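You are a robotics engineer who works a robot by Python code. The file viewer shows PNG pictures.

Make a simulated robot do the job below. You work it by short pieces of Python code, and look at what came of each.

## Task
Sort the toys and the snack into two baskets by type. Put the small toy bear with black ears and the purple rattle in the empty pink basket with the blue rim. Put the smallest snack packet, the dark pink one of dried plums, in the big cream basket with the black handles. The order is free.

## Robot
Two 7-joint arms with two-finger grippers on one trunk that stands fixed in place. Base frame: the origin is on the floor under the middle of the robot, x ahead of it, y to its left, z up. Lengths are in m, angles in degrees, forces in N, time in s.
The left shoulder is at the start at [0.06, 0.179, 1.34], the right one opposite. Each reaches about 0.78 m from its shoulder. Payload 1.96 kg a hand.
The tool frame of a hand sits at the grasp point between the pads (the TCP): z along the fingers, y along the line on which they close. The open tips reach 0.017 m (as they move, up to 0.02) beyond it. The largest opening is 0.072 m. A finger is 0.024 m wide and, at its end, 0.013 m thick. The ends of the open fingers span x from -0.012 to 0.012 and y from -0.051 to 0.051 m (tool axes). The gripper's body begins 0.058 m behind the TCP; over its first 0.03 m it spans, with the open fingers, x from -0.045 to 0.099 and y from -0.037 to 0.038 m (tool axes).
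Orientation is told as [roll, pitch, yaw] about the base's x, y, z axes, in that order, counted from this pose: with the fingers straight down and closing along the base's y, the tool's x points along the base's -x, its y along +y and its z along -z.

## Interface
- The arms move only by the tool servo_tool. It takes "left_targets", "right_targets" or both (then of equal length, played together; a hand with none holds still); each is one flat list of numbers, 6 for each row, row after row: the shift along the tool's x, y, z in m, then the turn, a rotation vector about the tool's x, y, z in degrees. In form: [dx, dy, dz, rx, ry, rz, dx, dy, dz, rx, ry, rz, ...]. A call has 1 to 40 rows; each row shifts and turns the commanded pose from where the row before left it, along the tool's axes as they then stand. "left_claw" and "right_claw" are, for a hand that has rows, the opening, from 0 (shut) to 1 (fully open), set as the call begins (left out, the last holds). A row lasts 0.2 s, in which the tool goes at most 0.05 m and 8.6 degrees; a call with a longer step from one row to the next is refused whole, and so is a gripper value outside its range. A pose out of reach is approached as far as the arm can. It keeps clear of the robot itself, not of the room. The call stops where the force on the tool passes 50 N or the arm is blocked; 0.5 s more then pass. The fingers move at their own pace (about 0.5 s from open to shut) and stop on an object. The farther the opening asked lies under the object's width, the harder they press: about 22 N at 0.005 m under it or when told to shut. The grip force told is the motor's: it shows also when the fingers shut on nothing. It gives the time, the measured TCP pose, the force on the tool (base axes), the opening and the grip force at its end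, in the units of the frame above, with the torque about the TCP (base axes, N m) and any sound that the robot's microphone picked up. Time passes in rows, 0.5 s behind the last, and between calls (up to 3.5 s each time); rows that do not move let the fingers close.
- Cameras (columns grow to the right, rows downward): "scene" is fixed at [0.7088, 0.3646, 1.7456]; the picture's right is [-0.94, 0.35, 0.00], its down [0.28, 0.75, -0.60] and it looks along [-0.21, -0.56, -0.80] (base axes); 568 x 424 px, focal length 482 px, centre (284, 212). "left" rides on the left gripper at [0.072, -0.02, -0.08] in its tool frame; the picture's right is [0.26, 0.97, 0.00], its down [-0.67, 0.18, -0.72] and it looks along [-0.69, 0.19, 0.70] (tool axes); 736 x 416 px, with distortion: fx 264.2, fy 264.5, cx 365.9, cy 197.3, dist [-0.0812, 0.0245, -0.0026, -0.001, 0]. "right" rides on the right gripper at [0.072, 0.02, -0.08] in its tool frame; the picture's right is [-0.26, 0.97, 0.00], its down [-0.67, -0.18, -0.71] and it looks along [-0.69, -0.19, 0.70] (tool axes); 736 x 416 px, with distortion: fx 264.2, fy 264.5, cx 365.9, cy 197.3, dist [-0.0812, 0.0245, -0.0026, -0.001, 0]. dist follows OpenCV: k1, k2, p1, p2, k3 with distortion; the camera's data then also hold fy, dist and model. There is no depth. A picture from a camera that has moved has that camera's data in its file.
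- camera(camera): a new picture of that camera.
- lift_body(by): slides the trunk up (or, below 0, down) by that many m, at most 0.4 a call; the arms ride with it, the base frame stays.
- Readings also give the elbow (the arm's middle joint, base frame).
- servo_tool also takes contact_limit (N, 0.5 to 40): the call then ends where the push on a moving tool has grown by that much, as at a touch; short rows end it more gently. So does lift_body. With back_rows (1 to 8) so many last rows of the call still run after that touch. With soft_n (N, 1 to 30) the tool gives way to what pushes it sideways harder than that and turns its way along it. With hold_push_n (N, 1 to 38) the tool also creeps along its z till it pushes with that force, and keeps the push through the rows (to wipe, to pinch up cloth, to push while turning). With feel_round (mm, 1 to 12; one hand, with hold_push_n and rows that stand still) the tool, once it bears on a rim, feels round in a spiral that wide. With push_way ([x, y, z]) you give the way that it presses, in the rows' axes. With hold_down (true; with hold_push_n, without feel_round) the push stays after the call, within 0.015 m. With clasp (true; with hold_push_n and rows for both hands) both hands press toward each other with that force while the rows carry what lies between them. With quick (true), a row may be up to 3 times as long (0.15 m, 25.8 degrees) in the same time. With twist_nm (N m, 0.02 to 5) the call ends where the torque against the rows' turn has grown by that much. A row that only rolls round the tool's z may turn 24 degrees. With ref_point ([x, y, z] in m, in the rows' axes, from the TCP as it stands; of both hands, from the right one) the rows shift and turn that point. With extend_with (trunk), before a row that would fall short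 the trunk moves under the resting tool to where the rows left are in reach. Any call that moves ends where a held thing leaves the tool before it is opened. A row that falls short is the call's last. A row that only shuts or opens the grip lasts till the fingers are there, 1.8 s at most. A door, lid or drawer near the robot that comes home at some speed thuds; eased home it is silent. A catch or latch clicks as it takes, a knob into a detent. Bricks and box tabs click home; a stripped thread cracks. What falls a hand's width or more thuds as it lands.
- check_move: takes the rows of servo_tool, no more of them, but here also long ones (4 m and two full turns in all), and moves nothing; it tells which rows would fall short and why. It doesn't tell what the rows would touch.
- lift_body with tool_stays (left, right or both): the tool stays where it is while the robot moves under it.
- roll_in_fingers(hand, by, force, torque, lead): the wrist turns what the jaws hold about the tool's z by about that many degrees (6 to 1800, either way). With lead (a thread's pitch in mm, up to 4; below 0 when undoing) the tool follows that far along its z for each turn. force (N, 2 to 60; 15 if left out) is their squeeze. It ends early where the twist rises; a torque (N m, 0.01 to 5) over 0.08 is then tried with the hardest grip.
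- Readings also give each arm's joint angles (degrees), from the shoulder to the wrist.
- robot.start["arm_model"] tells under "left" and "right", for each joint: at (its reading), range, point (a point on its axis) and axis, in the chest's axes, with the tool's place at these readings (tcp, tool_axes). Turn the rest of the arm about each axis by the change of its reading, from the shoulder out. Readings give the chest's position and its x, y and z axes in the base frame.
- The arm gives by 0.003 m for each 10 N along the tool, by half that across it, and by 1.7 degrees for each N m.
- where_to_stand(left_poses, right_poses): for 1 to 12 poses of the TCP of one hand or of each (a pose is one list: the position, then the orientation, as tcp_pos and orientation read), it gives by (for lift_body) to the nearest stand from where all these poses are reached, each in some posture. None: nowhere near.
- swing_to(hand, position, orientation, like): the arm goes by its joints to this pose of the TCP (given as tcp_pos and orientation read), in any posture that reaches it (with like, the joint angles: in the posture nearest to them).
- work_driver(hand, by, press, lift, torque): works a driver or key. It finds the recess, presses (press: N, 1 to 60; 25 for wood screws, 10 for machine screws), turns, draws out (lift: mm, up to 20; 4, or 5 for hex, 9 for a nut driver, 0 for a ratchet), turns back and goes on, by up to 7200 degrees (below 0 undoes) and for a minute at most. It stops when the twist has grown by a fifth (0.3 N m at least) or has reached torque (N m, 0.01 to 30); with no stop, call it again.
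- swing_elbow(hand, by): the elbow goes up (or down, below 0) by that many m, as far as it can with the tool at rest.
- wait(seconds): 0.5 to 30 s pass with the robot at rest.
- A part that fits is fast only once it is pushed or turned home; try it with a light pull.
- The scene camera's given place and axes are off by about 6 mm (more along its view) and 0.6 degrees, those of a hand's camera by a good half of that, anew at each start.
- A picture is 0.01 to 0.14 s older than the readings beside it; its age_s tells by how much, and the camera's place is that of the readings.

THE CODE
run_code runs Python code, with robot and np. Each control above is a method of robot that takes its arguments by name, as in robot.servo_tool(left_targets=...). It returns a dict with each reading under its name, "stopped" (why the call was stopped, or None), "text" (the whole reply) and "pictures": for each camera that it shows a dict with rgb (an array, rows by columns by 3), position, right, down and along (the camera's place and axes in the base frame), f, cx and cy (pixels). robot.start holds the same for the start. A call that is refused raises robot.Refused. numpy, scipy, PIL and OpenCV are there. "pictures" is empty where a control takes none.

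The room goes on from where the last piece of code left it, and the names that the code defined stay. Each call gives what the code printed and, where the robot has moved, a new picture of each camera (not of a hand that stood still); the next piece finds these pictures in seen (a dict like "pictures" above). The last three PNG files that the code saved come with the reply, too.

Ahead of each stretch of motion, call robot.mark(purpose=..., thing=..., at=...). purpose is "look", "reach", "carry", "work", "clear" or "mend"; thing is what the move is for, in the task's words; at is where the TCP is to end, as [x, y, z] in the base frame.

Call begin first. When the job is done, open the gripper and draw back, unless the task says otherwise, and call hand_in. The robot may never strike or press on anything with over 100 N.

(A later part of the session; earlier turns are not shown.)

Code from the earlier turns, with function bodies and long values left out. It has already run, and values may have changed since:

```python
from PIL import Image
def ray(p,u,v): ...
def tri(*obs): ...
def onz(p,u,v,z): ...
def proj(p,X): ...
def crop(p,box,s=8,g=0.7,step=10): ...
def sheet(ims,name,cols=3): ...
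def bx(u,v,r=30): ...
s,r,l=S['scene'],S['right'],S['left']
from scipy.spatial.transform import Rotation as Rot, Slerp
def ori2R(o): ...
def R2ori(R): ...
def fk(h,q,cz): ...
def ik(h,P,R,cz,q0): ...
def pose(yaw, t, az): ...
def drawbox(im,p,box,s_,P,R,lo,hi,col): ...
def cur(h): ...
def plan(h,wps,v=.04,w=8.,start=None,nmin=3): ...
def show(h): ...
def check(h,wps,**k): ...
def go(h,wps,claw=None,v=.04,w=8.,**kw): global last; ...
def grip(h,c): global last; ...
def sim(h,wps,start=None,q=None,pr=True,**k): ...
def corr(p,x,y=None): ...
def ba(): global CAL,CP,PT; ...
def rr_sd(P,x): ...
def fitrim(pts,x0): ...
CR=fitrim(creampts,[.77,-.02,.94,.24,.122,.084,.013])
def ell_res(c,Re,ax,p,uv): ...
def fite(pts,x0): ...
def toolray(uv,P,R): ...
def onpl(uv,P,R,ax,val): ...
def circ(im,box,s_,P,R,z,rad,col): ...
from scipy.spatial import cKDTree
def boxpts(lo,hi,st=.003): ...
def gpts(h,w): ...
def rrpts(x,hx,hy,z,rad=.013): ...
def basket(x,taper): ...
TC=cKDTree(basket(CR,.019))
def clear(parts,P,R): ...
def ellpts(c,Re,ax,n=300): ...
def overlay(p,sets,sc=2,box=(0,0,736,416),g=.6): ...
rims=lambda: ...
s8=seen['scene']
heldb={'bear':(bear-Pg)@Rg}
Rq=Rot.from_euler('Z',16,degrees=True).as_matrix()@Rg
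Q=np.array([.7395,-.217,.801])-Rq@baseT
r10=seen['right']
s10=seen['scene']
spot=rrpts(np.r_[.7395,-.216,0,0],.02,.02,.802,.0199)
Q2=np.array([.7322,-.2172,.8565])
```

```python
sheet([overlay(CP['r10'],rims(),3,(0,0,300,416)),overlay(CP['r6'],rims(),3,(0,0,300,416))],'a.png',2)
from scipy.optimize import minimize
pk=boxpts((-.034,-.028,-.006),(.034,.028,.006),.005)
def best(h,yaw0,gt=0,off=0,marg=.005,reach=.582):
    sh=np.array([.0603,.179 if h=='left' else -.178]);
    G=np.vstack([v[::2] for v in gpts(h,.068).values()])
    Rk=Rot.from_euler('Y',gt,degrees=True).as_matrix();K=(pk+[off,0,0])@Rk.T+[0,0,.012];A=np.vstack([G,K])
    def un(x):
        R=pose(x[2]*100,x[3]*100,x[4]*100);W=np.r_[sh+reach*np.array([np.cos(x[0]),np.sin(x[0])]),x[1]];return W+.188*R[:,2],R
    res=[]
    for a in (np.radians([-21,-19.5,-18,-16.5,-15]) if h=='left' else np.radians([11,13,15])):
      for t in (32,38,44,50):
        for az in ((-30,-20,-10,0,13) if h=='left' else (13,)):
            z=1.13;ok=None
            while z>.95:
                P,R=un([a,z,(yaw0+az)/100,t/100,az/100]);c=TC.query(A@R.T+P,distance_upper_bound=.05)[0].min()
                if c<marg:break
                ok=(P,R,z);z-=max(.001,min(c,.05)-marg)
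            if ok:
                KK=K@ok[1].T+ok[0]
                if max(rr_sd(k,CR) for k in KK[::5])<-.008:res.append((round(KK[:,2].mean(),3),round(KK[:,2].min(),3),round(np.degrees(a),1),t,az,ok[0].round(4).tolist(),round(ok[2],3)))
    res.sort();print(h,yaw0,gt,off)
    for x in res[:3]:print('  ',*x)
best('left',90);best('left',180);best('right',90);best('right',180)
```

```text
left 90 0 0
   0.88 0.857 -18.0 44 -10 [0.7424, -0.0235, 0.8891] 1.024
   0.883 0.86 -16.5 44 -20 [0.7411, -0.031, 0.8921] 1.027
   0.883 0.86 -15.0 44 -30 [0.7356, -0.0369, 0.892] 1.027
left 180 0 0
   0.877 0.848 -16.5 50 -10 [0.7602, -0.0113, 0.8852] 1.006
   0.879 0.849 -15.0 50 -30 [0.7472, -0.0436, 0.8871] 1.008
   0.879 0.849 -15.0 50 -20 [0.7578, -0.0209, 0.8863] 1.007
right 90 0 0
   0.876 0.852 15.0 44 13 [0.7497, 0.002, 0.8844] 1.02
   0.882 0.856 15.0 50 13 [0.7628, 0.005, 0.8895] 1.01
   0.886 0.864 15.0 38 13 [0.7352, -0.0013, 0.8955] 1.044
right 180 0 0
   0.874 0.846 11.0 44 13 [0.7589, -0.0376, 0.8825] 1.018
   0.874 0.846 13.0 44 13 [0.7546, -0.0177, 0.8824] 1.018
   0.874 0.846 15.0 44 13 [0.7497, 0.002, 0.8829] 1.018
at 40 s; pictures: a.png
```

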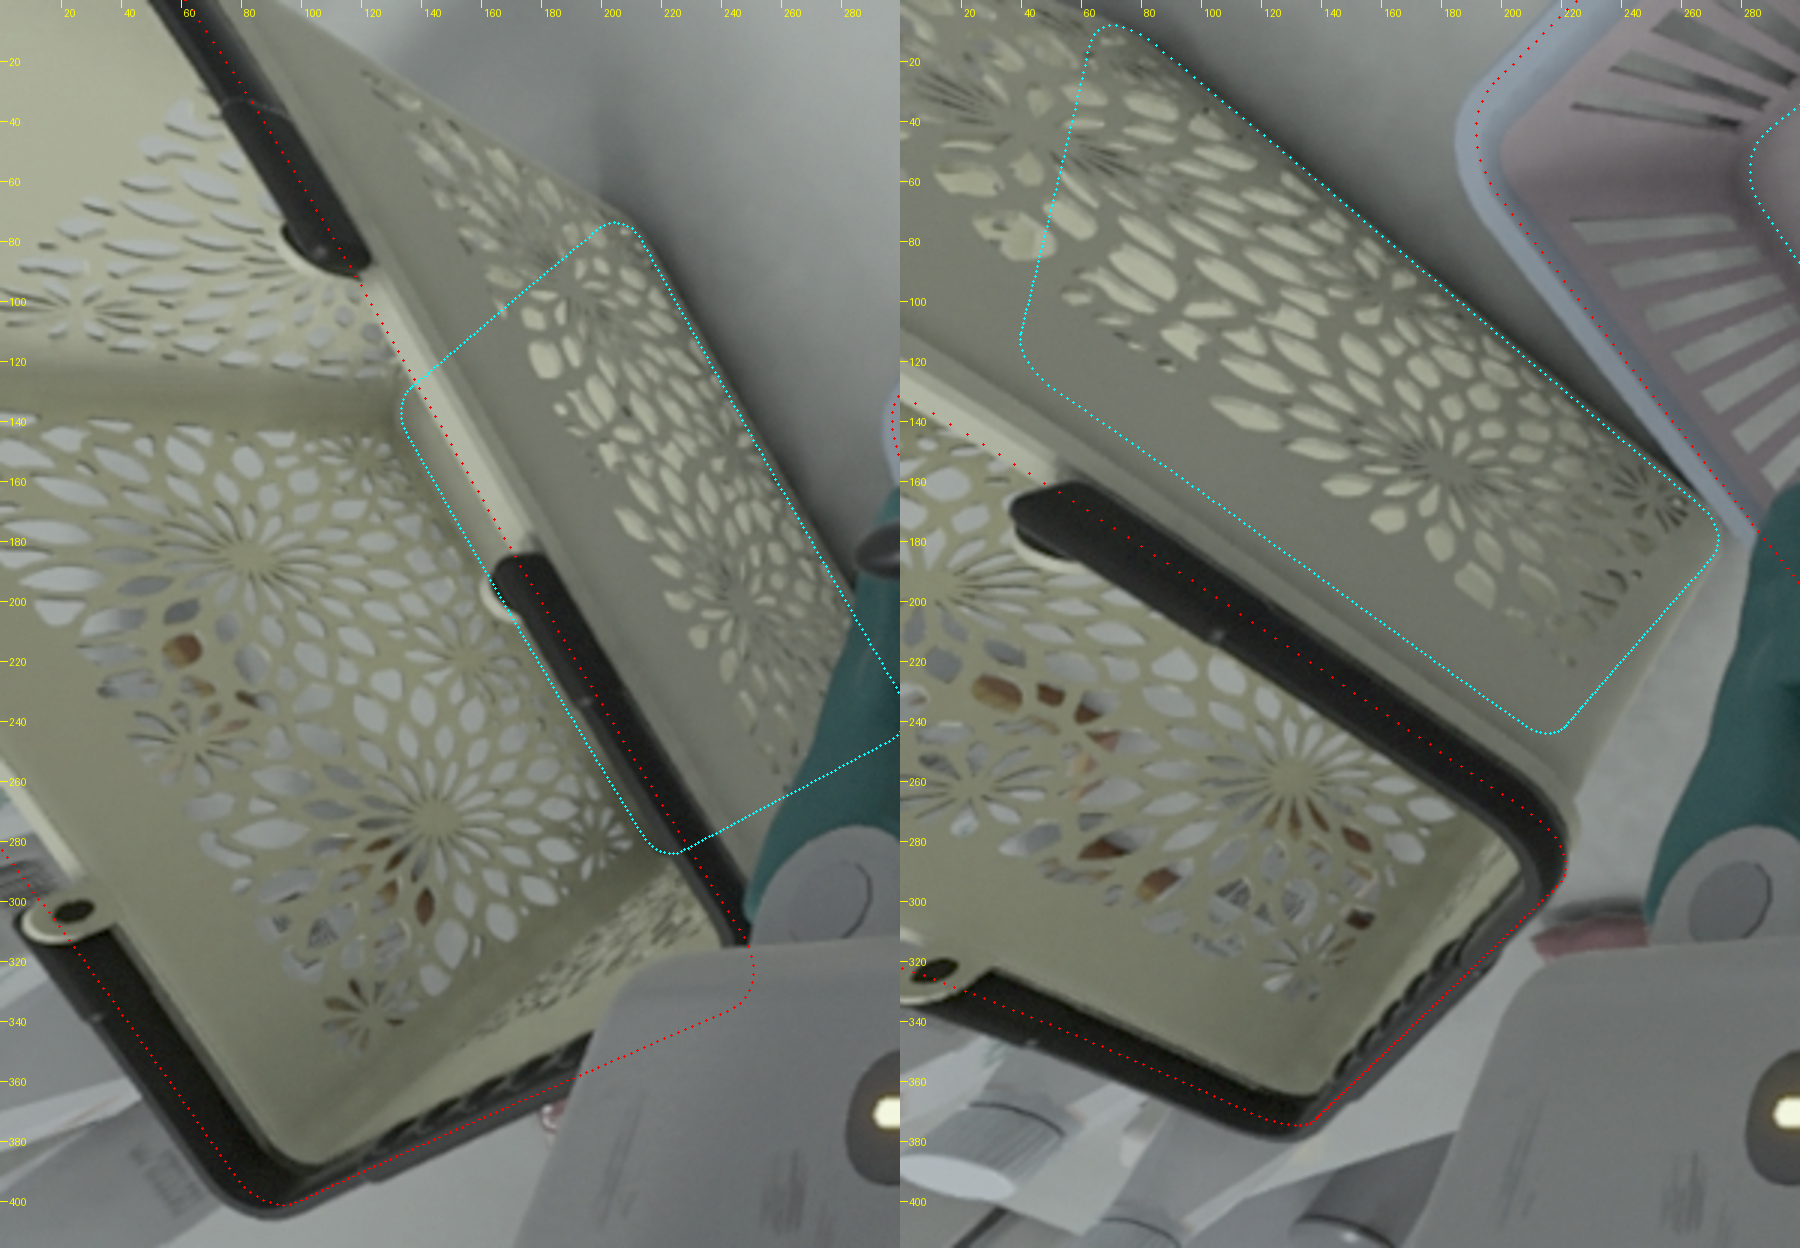

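```python
P,R=cur('right')
w=[(P+[-.028,0,.028],Rq),(P+[-.062,-.002,.078],Rq),([.59,-.27,.995],pose(165,32,-12))]
o=check('right',w,v=.03)
if 'every row' in o['text']:
    robot.mark(purpose='clear',thing='small toy bear with black ears',at=w[-1][0])
    go('right',w,v=.03)
best('left',165,gt=15,off=-.008);best('left',150,gt=15,off=-.008);best('left',165,gt=0,off=-.008)
print('cartons',tri((CP['r'],677,106),(CP['l'],381,198)),tri((CP['r'],676,154),(CP['l'],389,235)),onz(CP['r8'],182,198,.798),onz(CP['r8'],186,272,.798),onz(CP['r8'],157,241,.798))
```

```text
8 every row is in reach
{'stopped': None, 'clock': 42.3, 'tcp_pos': [0.5896, -0.2697, 0.9919], 'orientation': [-1.7, 32.1, 164.5], 'contact_force': [0.5, -0.4, -0.3], 'moment': [0.03, -0.01, 0.02], 'width': 0.0517, 'gripper_force': 0.1, 'joint angles': [31.5, 33.6, 28.4, 97.0, -40.3, 24.6, -143.6], 'elbow': [0.2153, -0.2566, 1.3077], 'chest position': [0.0016, -0.0019, 1.1007]}
err [-0.0004  0.0003 -0.0031] 0.22
left 165 15 -0.008
   0.869 0.832 -15.0 44 -30 [0.7356, -0.0369, 0.8841] 1.019
   0.871 0.833 -16.5 50 -10 [0.7602, -0.0113, 0.8854] 1.006
   0.871 0.833 -15.0 50 -20 [0.7578, -0.0209, 0.8858] 1.007
left 150 15 -0.008
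   0.869 0.83 -15.0 44 -30 [0.7356, -0.0369, 0.8836] 1.019
   0.871 0.832 -16.5 44 -20 [0.7411, -0.031, 0.8857] 1.021
   0.874 0.833 -16.5 50 -10 [0.7602, -0.0113, 0.8885] 1.009
left 165 0 -0.008
   0.87 0.838 -15.0 44 -30 [0.7356, -0.0369, 0.8841] 1.019
   0.872 0.837 -16.5 50 -10 [0.7602, -0.0113, 0.8855] 1.006
   0.872 0.838 -15.0 50 -20 [0.7578, -0.0209, 0.8858] 1.007
cartons (array([0.6521, 0.1826, 0.9339]), [0.0008, 0.0008]) (array([0.7714, 0.2413, 0.9361]), [0.0005, 0.0005]) [0.6415 0.1532 0.798 ] [0.5739 0.2051 0.798 ] [0.6216 0.2161 0.798 ]
at 42 s; pictures: scene, right
```

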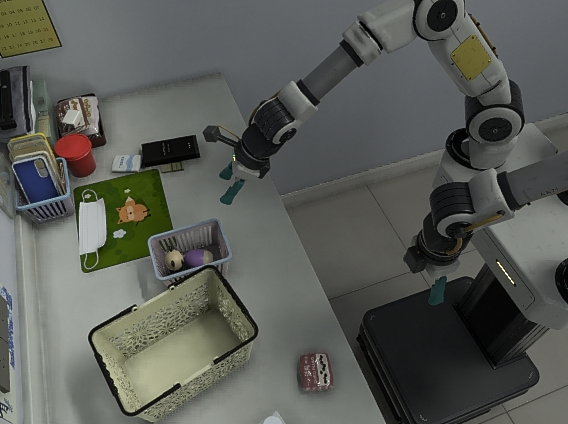

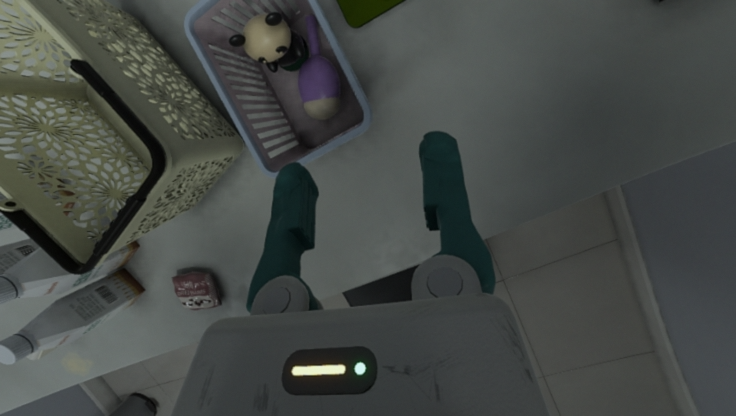

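```python
r11=seen['right'];s11=seen['scene'];CP['r11']=corr(r11,CAL['r'])
for k,cs in (('s',[(299.5,354.5),(326,352),(333,388),(302.5,390)]),('l',[(333.5,115),(346,95),(374,109),(361,130)]),('l1',[(321,193.5),(338.5,169),(379.5,187),(361,210)])):
    P=np.array([onz(CP[k],*c,.808) for c in cs]);d=P[2]+P[3]-P[0]-P[1];print(P[:,:2].tolist(),P.mean(0),np.linalg.norm(P-np.roll(P,1,0),axis=1).round(4),np.degrees(np.arctan2(d[1],d[0])))
Kc=np.array([.539,.092,.807]);ya=74.4;ud=np.array([np.cos(np.radians(ya)),np.sin(np.radians(ya)),0])
Rk=pose(ya,10,ya);Gk=Kc-.006*ud-.0125*Rk[:,2];prek=Gk-.06*Rk[:,2];print(Gk)
P0,_=cur('left')
wl=[(P0+(prek-P0)*.5+[.01,0,-.005],pose(37,6,40)),(prek,Rk)]
Rd=pose(130,44,-20);Pd=np.array([.741,-.031,.888])
wc=[(Gk+[0,-.003,.06],pose(ya+2,10,45)),([.575,.06,.99],pose(98,20,-5)),([.665,.005,1.015],pose(120,37,-18)),([.725,-.025,.975],Rd)]
sim('left',wl+[(Gk,Rk)]+wc+[(Pd,Rd)])
o=check('left',wl+[(Gk,Rk)]+wc+[(Pd,Rd)])
```

```text
[[0.5552, 0.0505], [0.5043, 0.0642], [0.5198, 0.1328], [0.5752, 0.116]] [0.538625 0.090875 0.808   ] [0.0685 0.0527 0.0703 0.0579] 75.17234567108999
[[0.5527, 0.0498], [0.5017, 0.0666], [0.5168, 0.1309], [0.5736, 0.1168]] [0.5362   0.091025 0.808   ] [0.0702 0.0537 0.066  0.0585] 74.66736982134114
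[[0.5533, 0.049], [0.4992, 0.0659], [0.5177, 0.1313], [0.5744, 0.1172]] [0.53615 0.09085 0.808  ] [0.0714 0.0567 0.068  0.0584] 73.48979806989483
[0.53680276 0.08413038 0.8193101 ]
[0.335 0.06  1.012] [-22.   0.   1. 129.  -0.  51.  23.] 0.0 0.0
[0.345 0.061 1.006] [-22.   3.   1. 128.  -1.  50.  26.] 0.0 0.0
[0.364 0.062 0.993] [-22.   7.  -0. 125.  -2.  47.  32.] 0.0 0.0
[0.388 0.063 0.978] [-22.  12.  -2. 121.  -3.  45.  39.] 0.0 0.0
[0.41  0.065 0.963] [-23.  18.  -4. 117.  -3.  43.  46.] 0.0 0.0
[0.432 0.066 0.949] [-24.  23.  -6. 113.  -3.  41.  53.] 0.0 0.0
[0.452 0.068 0.935] [-25.  28.  -8. 109.  -3.  41.  60.] 0.0 0.0
[0.476 0.069 0.924] [-26.  33. -10. 102.  -2.  42.  67.] 0.0 0.0
[0.499 0.07  0.914] [-26.  39. -12.  95.  -1.  44.  73.] 0.0 0.0
[0.519 0.071 0.903] [-27.  44. -14.  89.   1.  47.  80.] 0.0 0.0
[0.531 0.073 0.887] [-27.  49. -15.  84.   3.  48.  86.] 0.0 0.0
[0.535 0.077 0.857] [-27.  54. -16.  81.   4.  46.  89.] 0.0 0.0
[0.537 0.084 0.819] [-25.  60. -15.  79.   4.  42.  89.] 0.0 0.0
[0.537 0.083 0.854] [-26.  53. -15.  85.   5.  41.  89.] 0.0 0.0
[0.538 0.08  0.895] [-27.  46. -16.  89.   6.  40.  91.] 0.0 0.0
[0.545 0.075 0.933] [-27.  40. -17.  90.   8.  40.  95.] 0.0 0.0
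[0.558 0.069 0.967] [-27.  37. -18.  89.  10.  40.  99.] 0.0 0.0
[0.573 0.061 0.989] [-28.  36. -19.  88.  12.  39. 104.] 0.0 0.0
[0.591 0.05  0.999] [-27.  37. -18.  85.  16.  37. 107.] 0.0 0.0
[0.614 0.036 1.008] [-26.  39. -17.  81.  19.  34. 111.] 0.0 0.0
[0.64  0.019 1.013] [-26.  43. -17.  75.  22.  32. 116.] 0.0 0.0
[0.668 0.004 1.015] [-26.  47. -17.  68.  25.  30. 121.] 0.0 0.0
[ 0.702 -0.014  0.999] [-24.  57. -17.  55.  28.  30. 126.] 0.0 0.0
[ 0.726 -0.025  0.973] [-23.  66. -17.  44.  30.  28. 131.] 0.0 0.0
[ 0.736 -0.029  0.94 ] [-22.  75. -17.  35.  30.  29. 133.] 0.0 0.0
[ 0.74  -0.031  0.907] [-21.  83. -18.  25.  29.  30. 136.] 0.0 0.0
[ 0.741 -0.031  0.888] [-19.  91. -20.  14.  28.  33. 140.] 0.1 0.0
26 every row is in reach
at 42 s; pictures: scene
```

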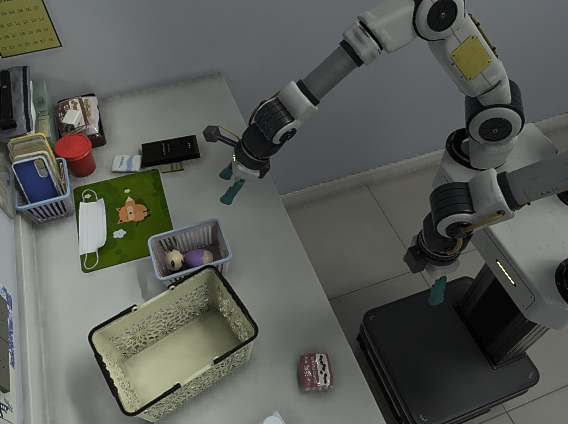

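```python
Kc=np.array([.537,.091,.807]);Gk=Kc-.006*ud-.0125*Rk[:,2];prek=Gk-.05*Rk[:,2]
wl=[(P0+(prek-P0)*.5+[.01,0,0],pose(37,6,40)),(prek,Rk)]
robot.mark(purpose='reach',thing='dark pink packet of dried plums',at=Gk.tolist())
go('left',wl);
```

```text
{'stopped': None, 'clock': 45.7, 'tcp_pos': [0.5304, 0.0762, 0.8691], 'orientation': [-0.2, -10.2, 74.4], 'contact_force': [-0.6, 0.6, 0.1], 'moment': [-0.02, -0.01, -0.01], 'width': 0.072, 'gripper_force': 0.0, 'joint angles': [-27.1, 51.1, -15.3, 83.8, 2.3, 46.2, 90.2], 'elbow': [0.2697, 0.0795, 1.2456], 'chest position': [0.0023, -0.0011, 1.0995]}
err [-0.0021  0.0014  0.0005] 0.28
at 46 s; pictures: scene, left
```

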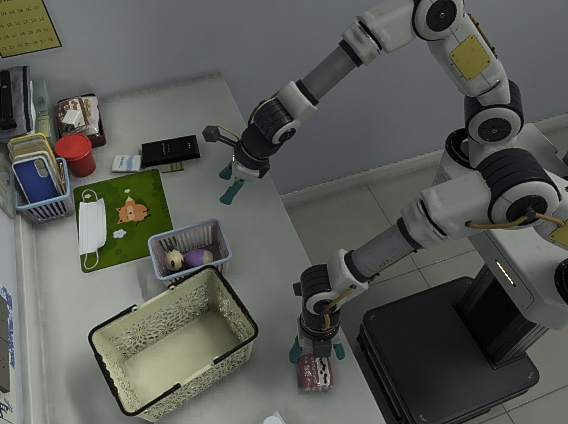

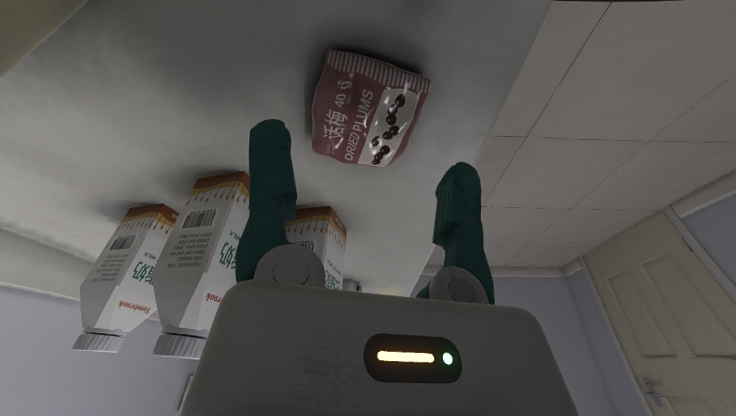

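```python
l2=seen['left'];CP['l2']=corr(l2,CAL['l']);s12=seen['scene']
P,R=cur('left')
fin=np.array([P+R@[x,y,z] for x in(-.012,.012) for y in(-.051,-.036,.036,.051) for z in np.linspace(0,.017,6)])
tgt=np.array([Gk+Rk@[x,y,.0125] for x in np.linspace(-.012,.012,12) for y in(-.036,0,.036)])
overlay(CP['l2'],[(fin,'red'),(tgt,'yellow'),([PT['dot']],'cyan')],5,(230,30,500,240)).save('a.png')
for uv in[(328,50),(313,100),(312,150),(430,80),(418,120),(403,153)]:
    X=onz(CP['l2'],*uv,.808);print(uv,X,(Rk.T@(X-Gk)).round(4))
```

```text
(328, 50) [0.5528 0.0496 0.808 ] [ 0.029  -0.0264  0.0064]
(313, 100) [0.5651 0.0783 0.808 ] [-0.0015 -0.0305  0.0117]
(312, 150) [0.5729 0.1189 0.808 ] [-0.0421 -0.0271  0.0189]
(430, 80) [0.5007 0.0646 0.808 ] [0.0286 0.0279 0.0064]
(418, 120) [0.5033 0.091  0.808 ] [0.0028 0.0325 0.011 ]
(403, 153) [0.5095 0.1197 0.808 ] [-0.026   0.0342  0.0161]
at 46 s; pictures: a.png
```

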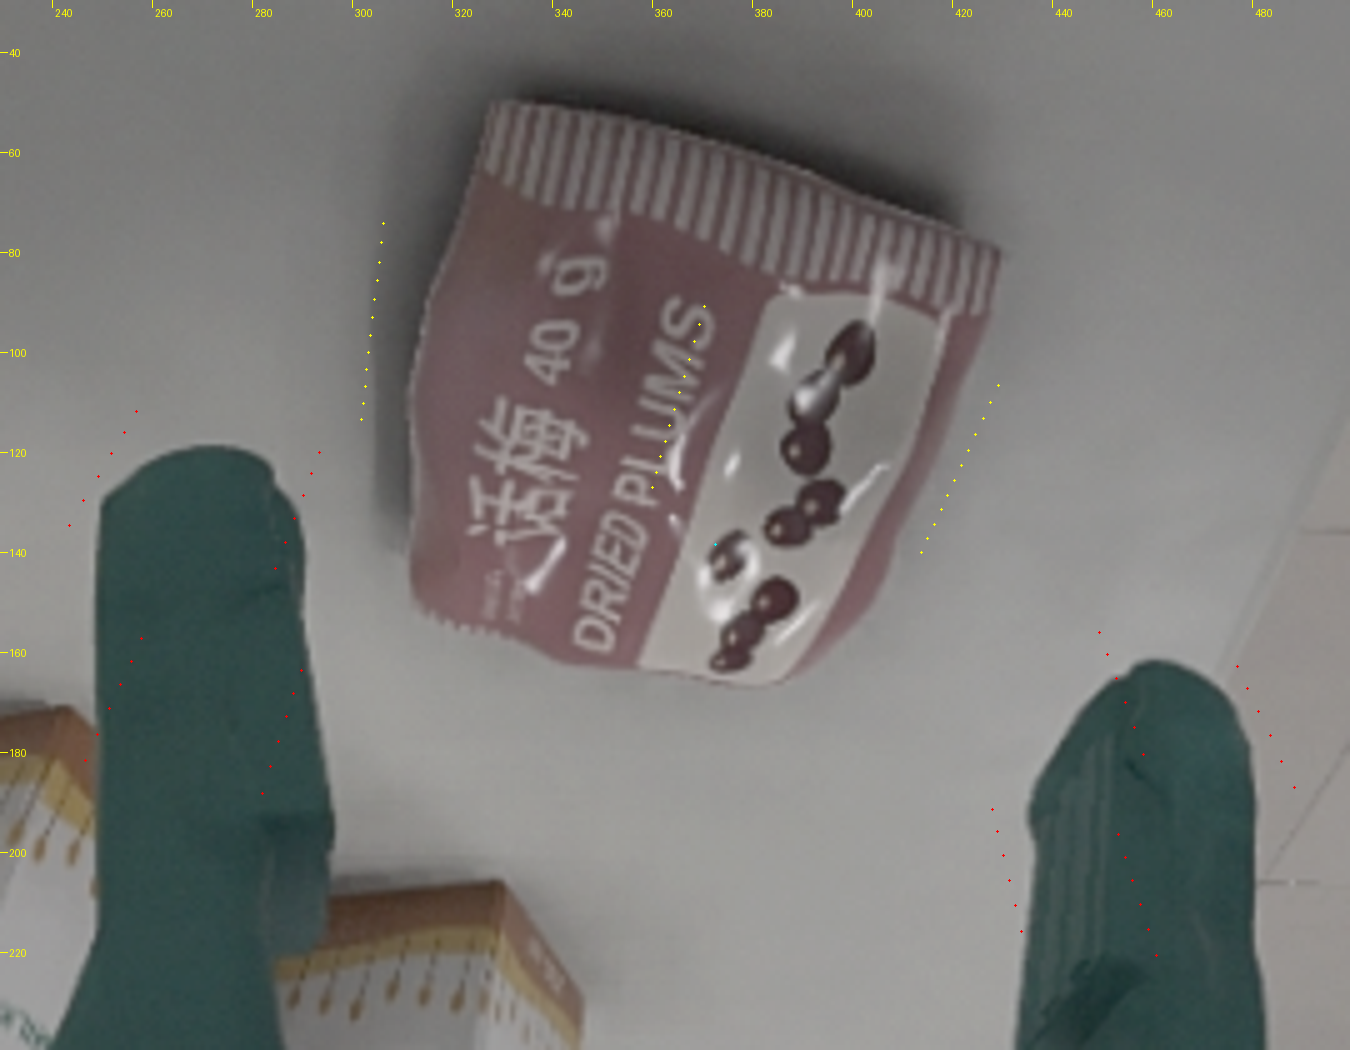

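```python
Gk=Gk+Rk@[-.001,.001,0];Gk[2]=.819
robot.mark(purpose='reach',thing='dark pink packet of dried plums',at=Gk.tolist())
go('left',[(Gk-.025*Rk[:,2],Rk),(Gk,Rk)],v=.02,contact_limit=4);
```

```text
{'stopped': None, 'clock': 48.2, 'tcp_pos': [0.5357, 0.0846, 0.8203], 'orientation': [0.0, -9.7, 74.4], 'contact_force': [-0.6, -0.1, 0.2], 'moment': [0.03, 0.03, -0.05], 'width': 0.072, 'gripper_force': 0.1, 'joint angles': [-24.8, 58.4, -14.2, 80.9, 3.5, 41.6, 89.1], 'elbow': [0.2893, 0.0816, 1.2136], 'chest position': [0.0024, -0.001, 1.0995]}
err [0.0016 0.0003 0.0013] 0.3
at 48 s; pictures: scene, left
```

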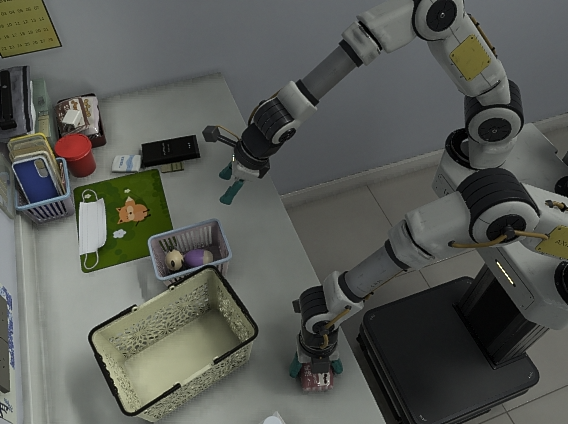

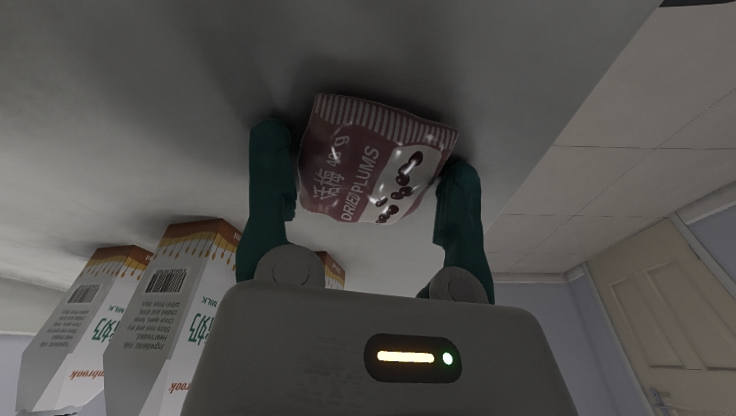

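```python
grip('left',.64);
```

```text
{'stopped': None, 'clock': 50.0, 'tcp_pos': [0.5346, 0.0842, 0.82], 'orientation': [0.0, -9.8, 74.5], 'contact_force': [-2.9, -1.2, 5.3], 'mean force': [-0.05, -0.49, 3.58], 'moment': [-0.06, -0.04, -0.01], 'width': 0.0467, 'gripper_force': 0.1, 'joint angles': [-24.8, 58.5, -14.2, 80.6, 3.5, 42.0, 89.1], 'elbow': [0.2893, 0.0816, 1.2136], 'chest position': [0.0013, -0.0004, 1.1007]}
at 50 s; pictures: scene, left
```

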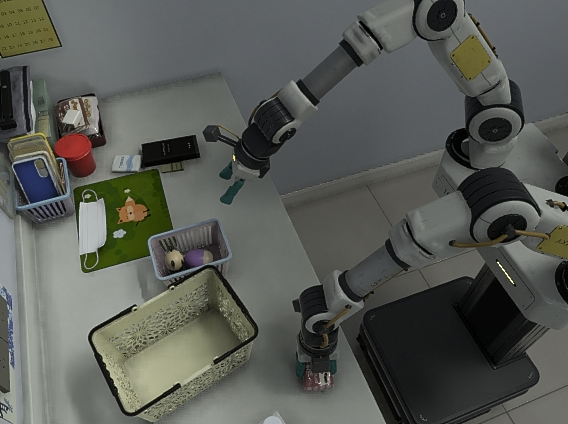

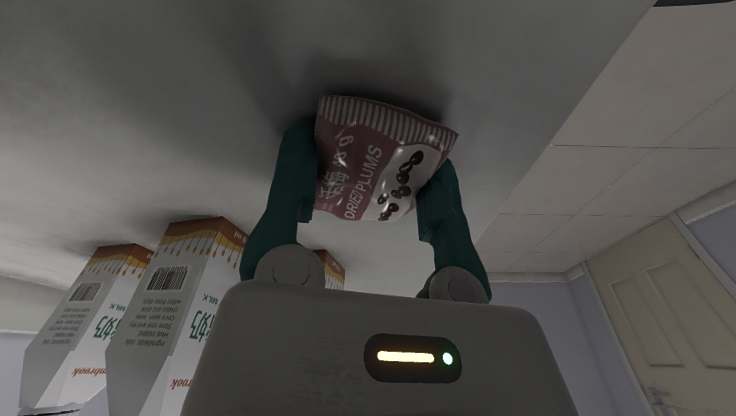

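```python
last=robot.servo_tool(left_targets=[0,0,-.0008,0,0,0]+[0]*18,left_claw=.48);show('left')
```

```text
{'stopped': None, 'clock': 51.8, 'tcp_pos': [0.5341, 0.084, 0.8202], 'orientation': [0.1, -9.9, 74.5], 'contact_force': [-1.3, 0.6, 4.1], 'mean force': [-1.02, 0.41, 4.59], 'moment': [0.02, -0.01, -0.01], 'width': 0.0349, 'gripper_force': 0.0, 'joint angles': [-25.0, 58.3, -14.3, 80.8, 3.4, 42.0, 89.3], 'elbow': [0.2893, 0.0816, 1.2136], 'chest position': [0.0016, -0.0003, 1.1007]}
at 52 s; pictures: scene, left
```

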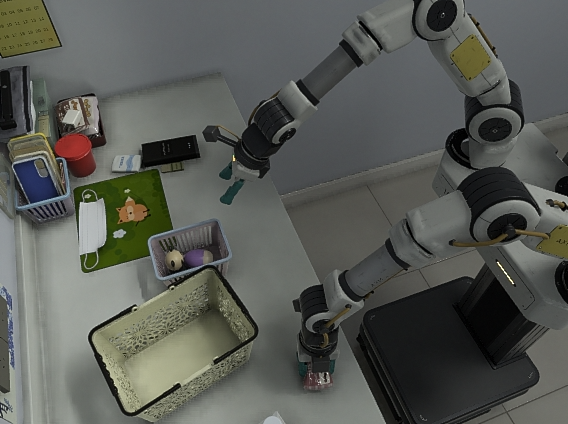

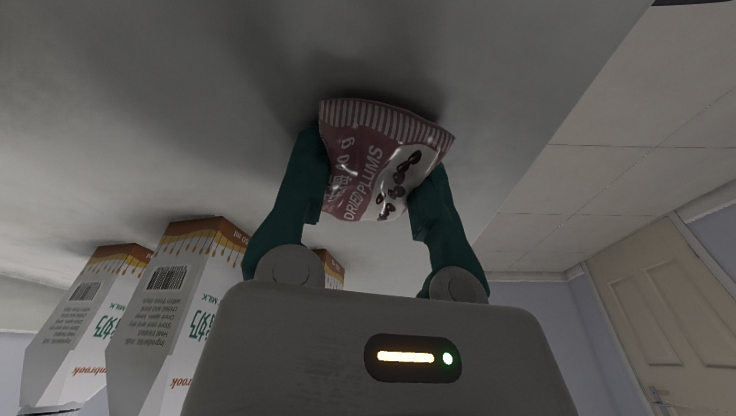

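```python
last=robot.servo_tool(left_targets=[0,0,-.001,0,0,0]+[0]*12,left_claw=.32);show('left')
```

```text
{'stopped': None, 'clock': 53.3, 'tcp_pos': [0.535, 0.0841, 0.819], 'orientation': [0.3, -10.1, 74.4], 'contact_force': [-1.1, 0.1, 1.7], 'mean force': [0.06, 0.25, 1.21], 'moment': [-0.03, -0.01, -0.01], 'width': 0.0238, 'gripper_force': 5.0, 'joint angles': [-25.1, 58.6, -14.4, 80.3, 3.4, 42.4, 89.3], 'elbow': [0.2888, 0.084, 1.2138], 'chest position': [0.0027, -0.0012, 1.1003]}
at 53 s; pictures: scene, left
```

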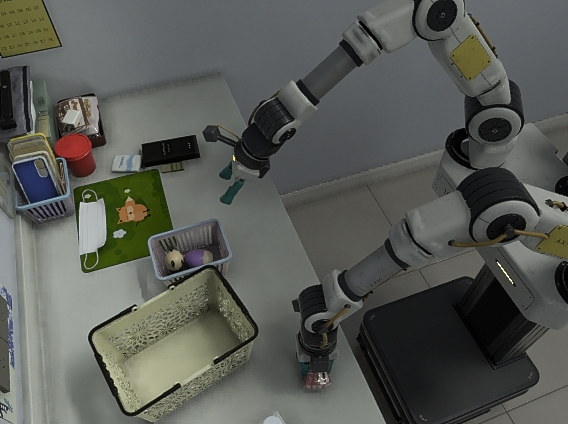

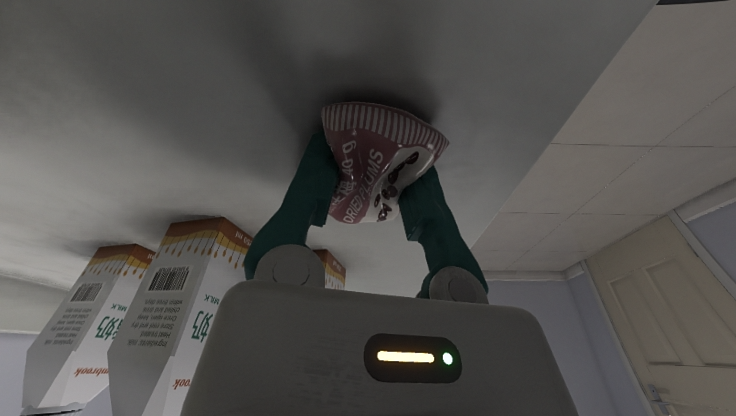

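```python
Pg,Rg=cur('left')
heldk={'pk':boxpts((-.043,-.03,-.004),(.03,.03,.027),.004)}
wc=[(Pg+[0,-.003,.06],pose(ya+2,10,50)),([.572,.06,.99],pose(98,20,-5)),([.655,.01,1.015],pose(120,36,-18)),([.722,-.024,.985],Rd)]
rows,PP,RR=plan('left',wc,v=.03,w=7);pt={**gpts('left',.03),**heldk};print([float(min(clear(pt,P,R).values())) for P,R in zip(PP,RR)])
o=check('left',wc,v=.03,w=7)
if 'every row' in o['text']:
    robot.mark(purpose='carry',thing='dark pink packet of dried plums',at=Pd.tolist())
    go('left',wc,v=.03,w=7)
```

```text
[66.4, 67.4, 64.7, 64.9, 59.8, 39.3, 32.1, 40.0, 42.0, 36.3, 23.4, 21.5, 30.0, 34.8, 38.1]
14 every row is in reach
{'stopped': None, 'clock': 56.6, 'tcp_pos': [0.7225, -0.0232, 0.9897], 'orientation': [-25.4, 37.2, 121.7], 'contact_force': [0.2, -0.4, -0.1], 'moment': [0.01, -0.04, 0.01], 'width': 0.0231, 'gripper_force': 4.6, 'joint angles': [-23.6, 61.9, -16.7, 49.1, 30.5, 27.8, 130.1], 'elbow': [0.2975, 0.087, 1.202], 'chest position': [0.0028, -0.0009, 1.0995]}
err [0.0005 0.0008 0.0047] 0.43
at 57 s; pictures: scene, left
```

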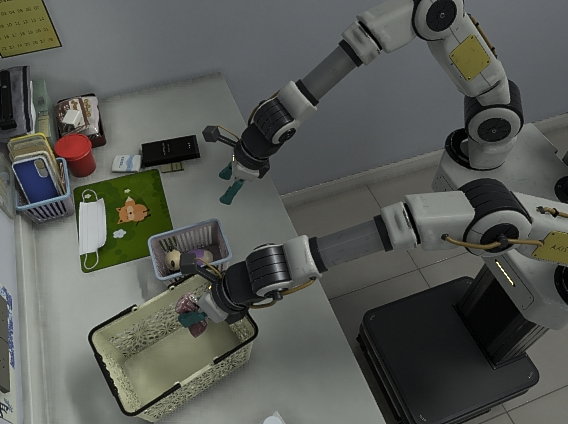

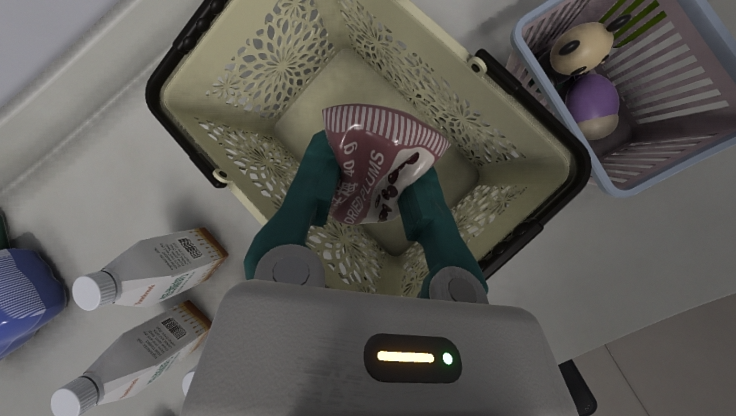

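```python
l3=seen['left'];CP['l3']=corr(l3,CAL['l'])
overlay(CP['l3'],rims(),2).save('a.png')
TC=cKDTree(np.vstack([basket(CR,.019)]+[rrpts(CR,CR[4]+d,CR[5]+d,CR[2]+dz) for d,dz in((-.007,.002),(-.005,.006),(0,.007),(.004,.004))]))
pt={**gpts('left',.072),**heldk};A=np.vstack([v[::2] for v in pt.values()])
sh=np.array([.0612,.1785,1.0999]);res=[]
for a in(-15,-16,-17,-18):
  for t in(42,45,48,51):
    for az in(-25,-20,-15,-10):
      for yo in (150,160):
        R=pose(yo+az,t,az);z=1.1;ok=None
        while z>.97:
            rr_=np.sqrt(.5835**2-(z-sh[2])**2);P=np.r_[sh[:2]+rr_*np.array([np.cos(np.radians(a)),np.sin(np.radians(a))]),z]+.188*R[:,2]
            c=TC.query(A@R.T+P,distance_upper_bound=.04)[0].min()
            if c<.005:break
            ok=P;z-=max(.001,min(c,.04)-.005)
        if ok is not None:
            K=heldk['pk']@R.T+ok;res.append((round(K[:,2].mean(),4),round(K[:,2].min(),3),a,t,az,yo+az,ok.round(4).tolist()))
res.sort()
for x in res[:14]:print(*x)
```

```text
0.8785 0.836 -16 45 -20 140 [0.7422, -0.0264, 0.891]
0.879 0.835 -15 48 -25 135 [0.7457, -0.03, 0.8912]
0.8796 0.837 -17 45 -10 150 [0.7455, -0.0138, 0.8921]
0.8806 0.838 -16 42 -25 125 [0.7324, -0.0344, 0.893]
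0.8812 0.837 -17 45 -15 135 [0.7432, -0.0251, 0.8934]
0.8815 0.838 -16 48 -20 140 [0.748, -0.0286, 0.8938]
0.8816 0.838 -16 45 -25 125 [0.7381, -0.0372, 0.8937]
0.8817 0.839 -16 45 -25 135 [0.7382, -0.0373, 0.8941]
0.8818 0.837 -17 48 -10 140 [0.7515, -0.0147, 0.8937]
0.8818 0.837 -16 48 -20 130 [0.748, -0.0286, 0.8937]
0.8821 0.839 -17 48 -10 150 [0.7515, -0.0148, 0.8943]
0.8826 0.838 -15 51 -25 135 [0.7509, -0.0326, 0.8946]
0.8828 0.838 -16 51 -15 145 [0.757, -0.0184, 0.8948]
0.8829 0.837 -15 51 -25 125 [0.7509, -0.0326, 0.8945]
at 57 s; pictures: a.png
```

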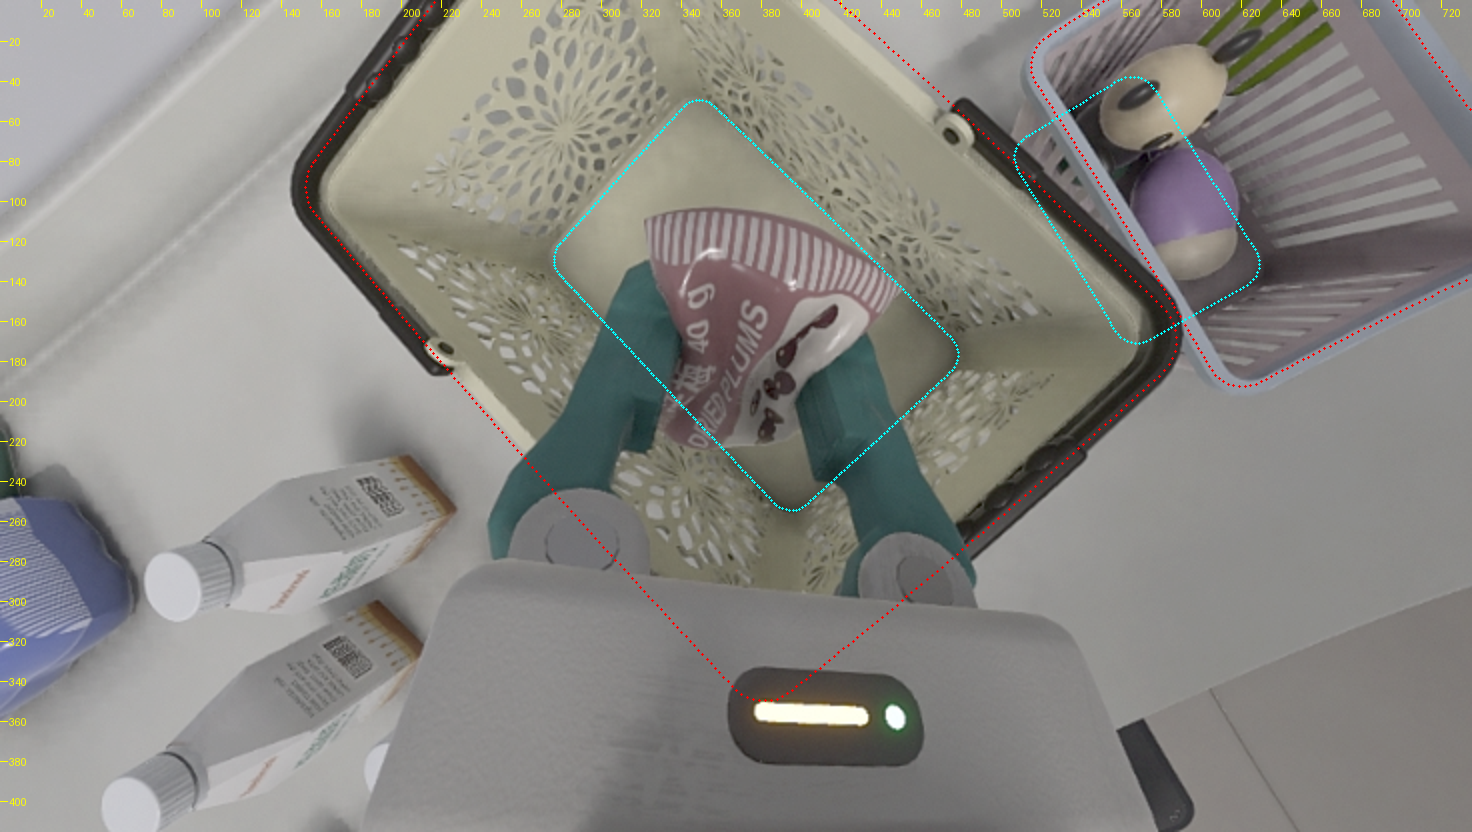

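```python
Rd=pose(138,45,-20);Pd=np.array([.742,-.0265,.892])
wd=[([.736,-.0255,.94],pose(135,44.5,-20)),(Pd,Rd)]
rows,PP,RR=plan('left',wd,v=.02);cl=[float(min(clear(pt,P,R).values())) for P,R in zip(PP,RR)];print(cl,clear(pt,Pd,Rd))
sim('left',wd,v=.02)
o=check('left',wd,v=.02)
if 'every row' in o['text'] and min(cl)>4:
    robot.mark(purpose='carry',thing='dark pink packet of dried plums',at=Pd.tolist())
    go('left',wd,v=.02,contact_limit=3)
```

```text
[36.7, 33.4, 27.2, 21.5, 8.9, 6.4, 5.5] {'fing': np.float64(26.9), 'white': np.float64(10.6), 'motor': np.float64(8.5), 'wrist': np.float64(5.5), 'cam': np.float64(72.0), 'pk': np.float64(25.5)}
[ 0.722 -0.023  0.99 ] [-24.  63. -17.  47.  30.  29. 131.] 0.0 0.0
[ 0.725 -0.024  0.981] [-23.  65. -17.  45.  31.  29. 132.] 0.0 0.0
[ 0.731 -0.025  0.964] [-23.  69. -17.  42.  31.  28. 134.] 0.0 0.0
[ 0.736 -0.025  0.942] [-22.  73. -18.  37.  32.  28. 136.] 0.0 0.0
[ 0.739 -0.026  0.919] [-21.  78. -18.  32.  32.  27. 138.] 0.0 0.0
[ 0.741 -0.026  0.901] [-21.  82. -19.  28.  32.  27. 140.] 0.0 0.0
[ 0.742 -0.026  0.892] [-20.  85. -19.  25.  32.  28. 142.] 0.0 0.0
6 every row is in reach
{'stopped': None, 'clock': 62.2, 'tcp_pos': [0.7421, -0.0269, 0.8891], 'orientation': [-20.9, 41.4, 129.6], 'contact_force': [-0.8, 0.1, 0.0], 'moment': [-0.03, -0.04, -0.01], 'width': 0.0231, 'gripper_force': 4.9, 'joint angles': [-20.6, 82.4, -17.1, 29.5, 33.1, 24.9, 138.3], 'elbow': [0.3194, 0.0917, 1.1012], 'chest position': [0.0027, -0.001, 1.0995]}
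err [ 0.0001 -0.0004 -0.0029] 0.66
at 62 s; pictures: scene, left
```

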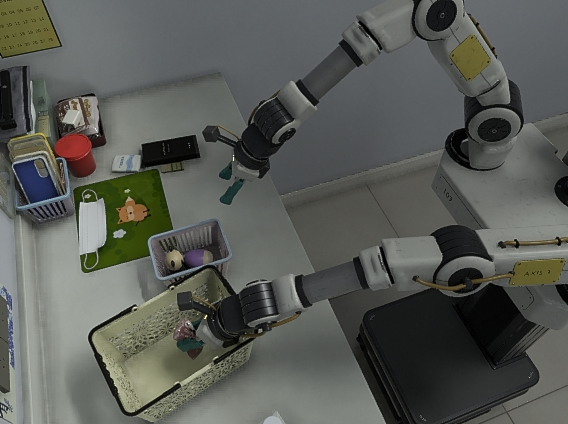

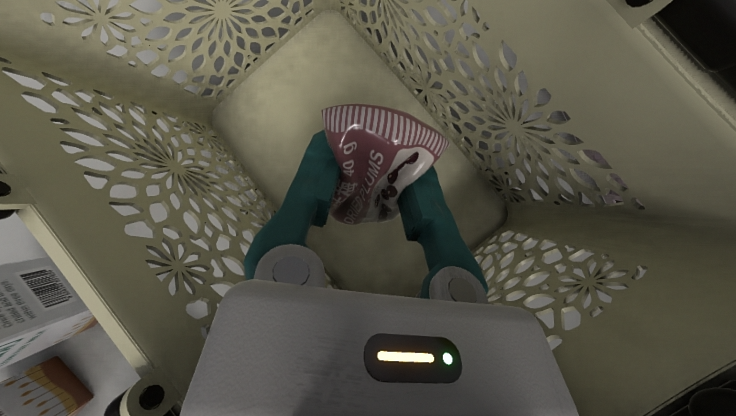

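```python
robot.mark(purpose='clear',thing='dark pink packet of dried plums',at=[.54,.08,1.05])
grip('left',1);print([x for x in last['text'].split('\n') if 'sound' in x or 'hear' in x])
```

```text
{'stopped': None, 'clock': 63.5, 'tcp_pos': [0.7433, -0.0276, 0.8899], 'orientation': [-20.6, 41.2, 129.9], 'contact_force': [-0.2, -0.2, 0.2], 'mean force': [-0.08, -0.03, -0.18], 'moment': [-0.02, -0.01, -0.02], 'width': 0.0722, 'gripper_force': 0.0, 'joint angles': [-20.6, 82.7, -17.4, 28.8, 32.9, 25.6, 138.7], 'elbow': [0.3176, 0.0935, 1.1006], 'chest position': [0.0028, -0.0009, 1.0995]}
[]
at 63 s; pictures: scene, left
```

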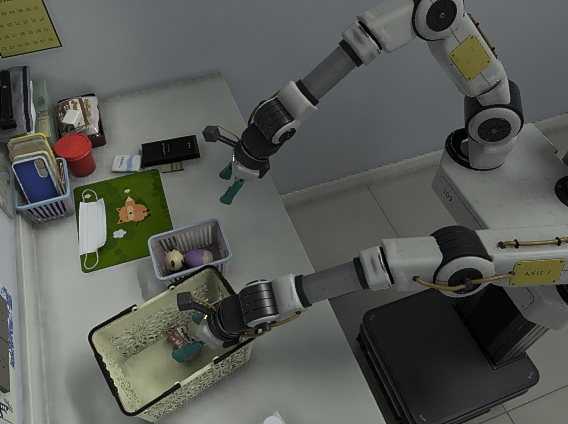

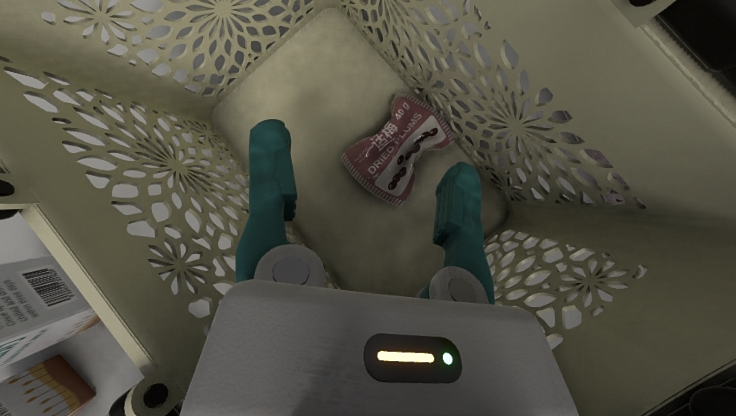

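```python
we=[([.733,-.025,.945],Rd),([.69,-.008,1.01],pose(135,41,-20)),([.55,.06,1.05],pose(125,28,-20))]
rows,PP,RR=plan('left',we,v=.035);pt=gpts('left',.072);cl=[float(min(clear(pt,P,R).values())) for P,R in zip(PP,RR)];print(cl)
o=check('left',we,v=.035)
if 'every row' in o['text'] and min(cl[1:])>5:
    robot.mark(purpose='clear',thing='dark pink packet of dried plums',at=we[-1][0])
    go('left',we,v=.035,right_targets=[0]*(6*len(rows)),right_claw=1);show('right')
```

```text
[5.0, 7.8, 14.4, 31.2, 33.5, 35.6, 47.9, 66.8, 89.1, 107.9, 114.6]
10 every row is in reach
{'stopped': None, 'clock': 66.6, 'tcp_pos': [0.5457, 0.0595, 1.0522], 'orientation': [-17.1, 22.7, 121.6], 'contact_force': [0.8, 0.1, 0.1], 'moment': [0.01, 0.0, -0.01], 'width': 0.0722, 'gripper_force': 0.0, 'joint angles': [-31.0, 20.2, -21.9, 100.6, 20.2, 33.9, 122.9], 'elbow': [0.1694, 0.126, 1.3437], 'chest position': [0.0023, -0.0012, 1.0996]}
err [-0.0043 -0.0005  0.0022] 0.17
{'stopped': None, 'clock': 66.6, 'tcp_pos': [0.5903, -0.2705, 0.9907], 'orientation': [-1.6, 31.9, 164.4], 'contact_force': [0.2, 0.7, 0.4], 'moment': [0.0, 0.01, 0.02], 'width': 0.0717, 'gripper_force': 0.1, 'joint angles': [31.8, 33.5, 28.6, 97.1, -40.2, 24.8, -143.9], 'elbow': [0.2175, -0.2547, 1.3118], 'chest position': [0.0023, -0.0012, 1.0996]}
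at 67 s; pictures: scene, right, left
```

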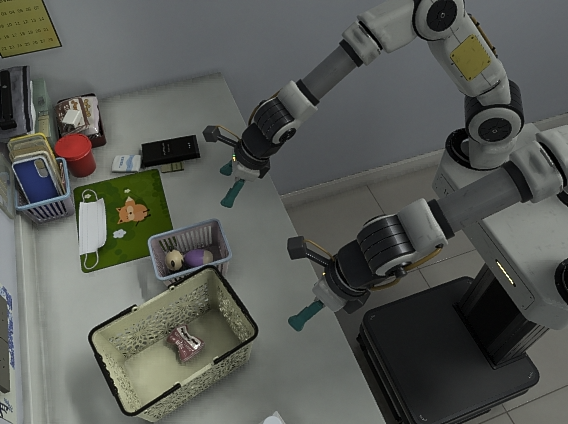

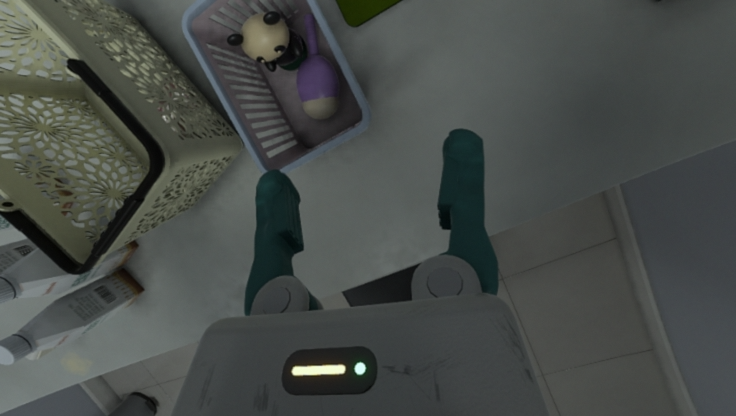

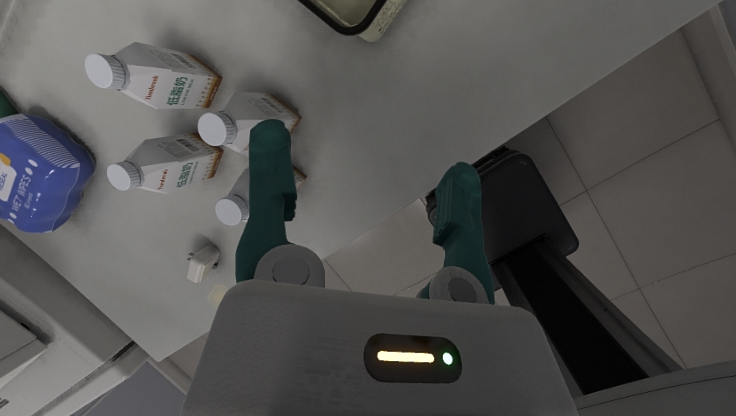

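```python
sf=seen['scene'];box=(0,50,380,424)
d=np.abs(sf['rgb'].astype(float)-s['rgb']).max(2)
D=Image.fromarray(np.clip(d*3,0,255).astype(np.uint8)).crop(box).resize((760,748)).convert('RGB')
sheet([crop(s,box,2,step=50),crop(sf,box,2,step=50),D,crop(sf,(110,210,260,375),4,step=50)],'a.png',2)
```

```text
at 67 s; pictures: a.png
```

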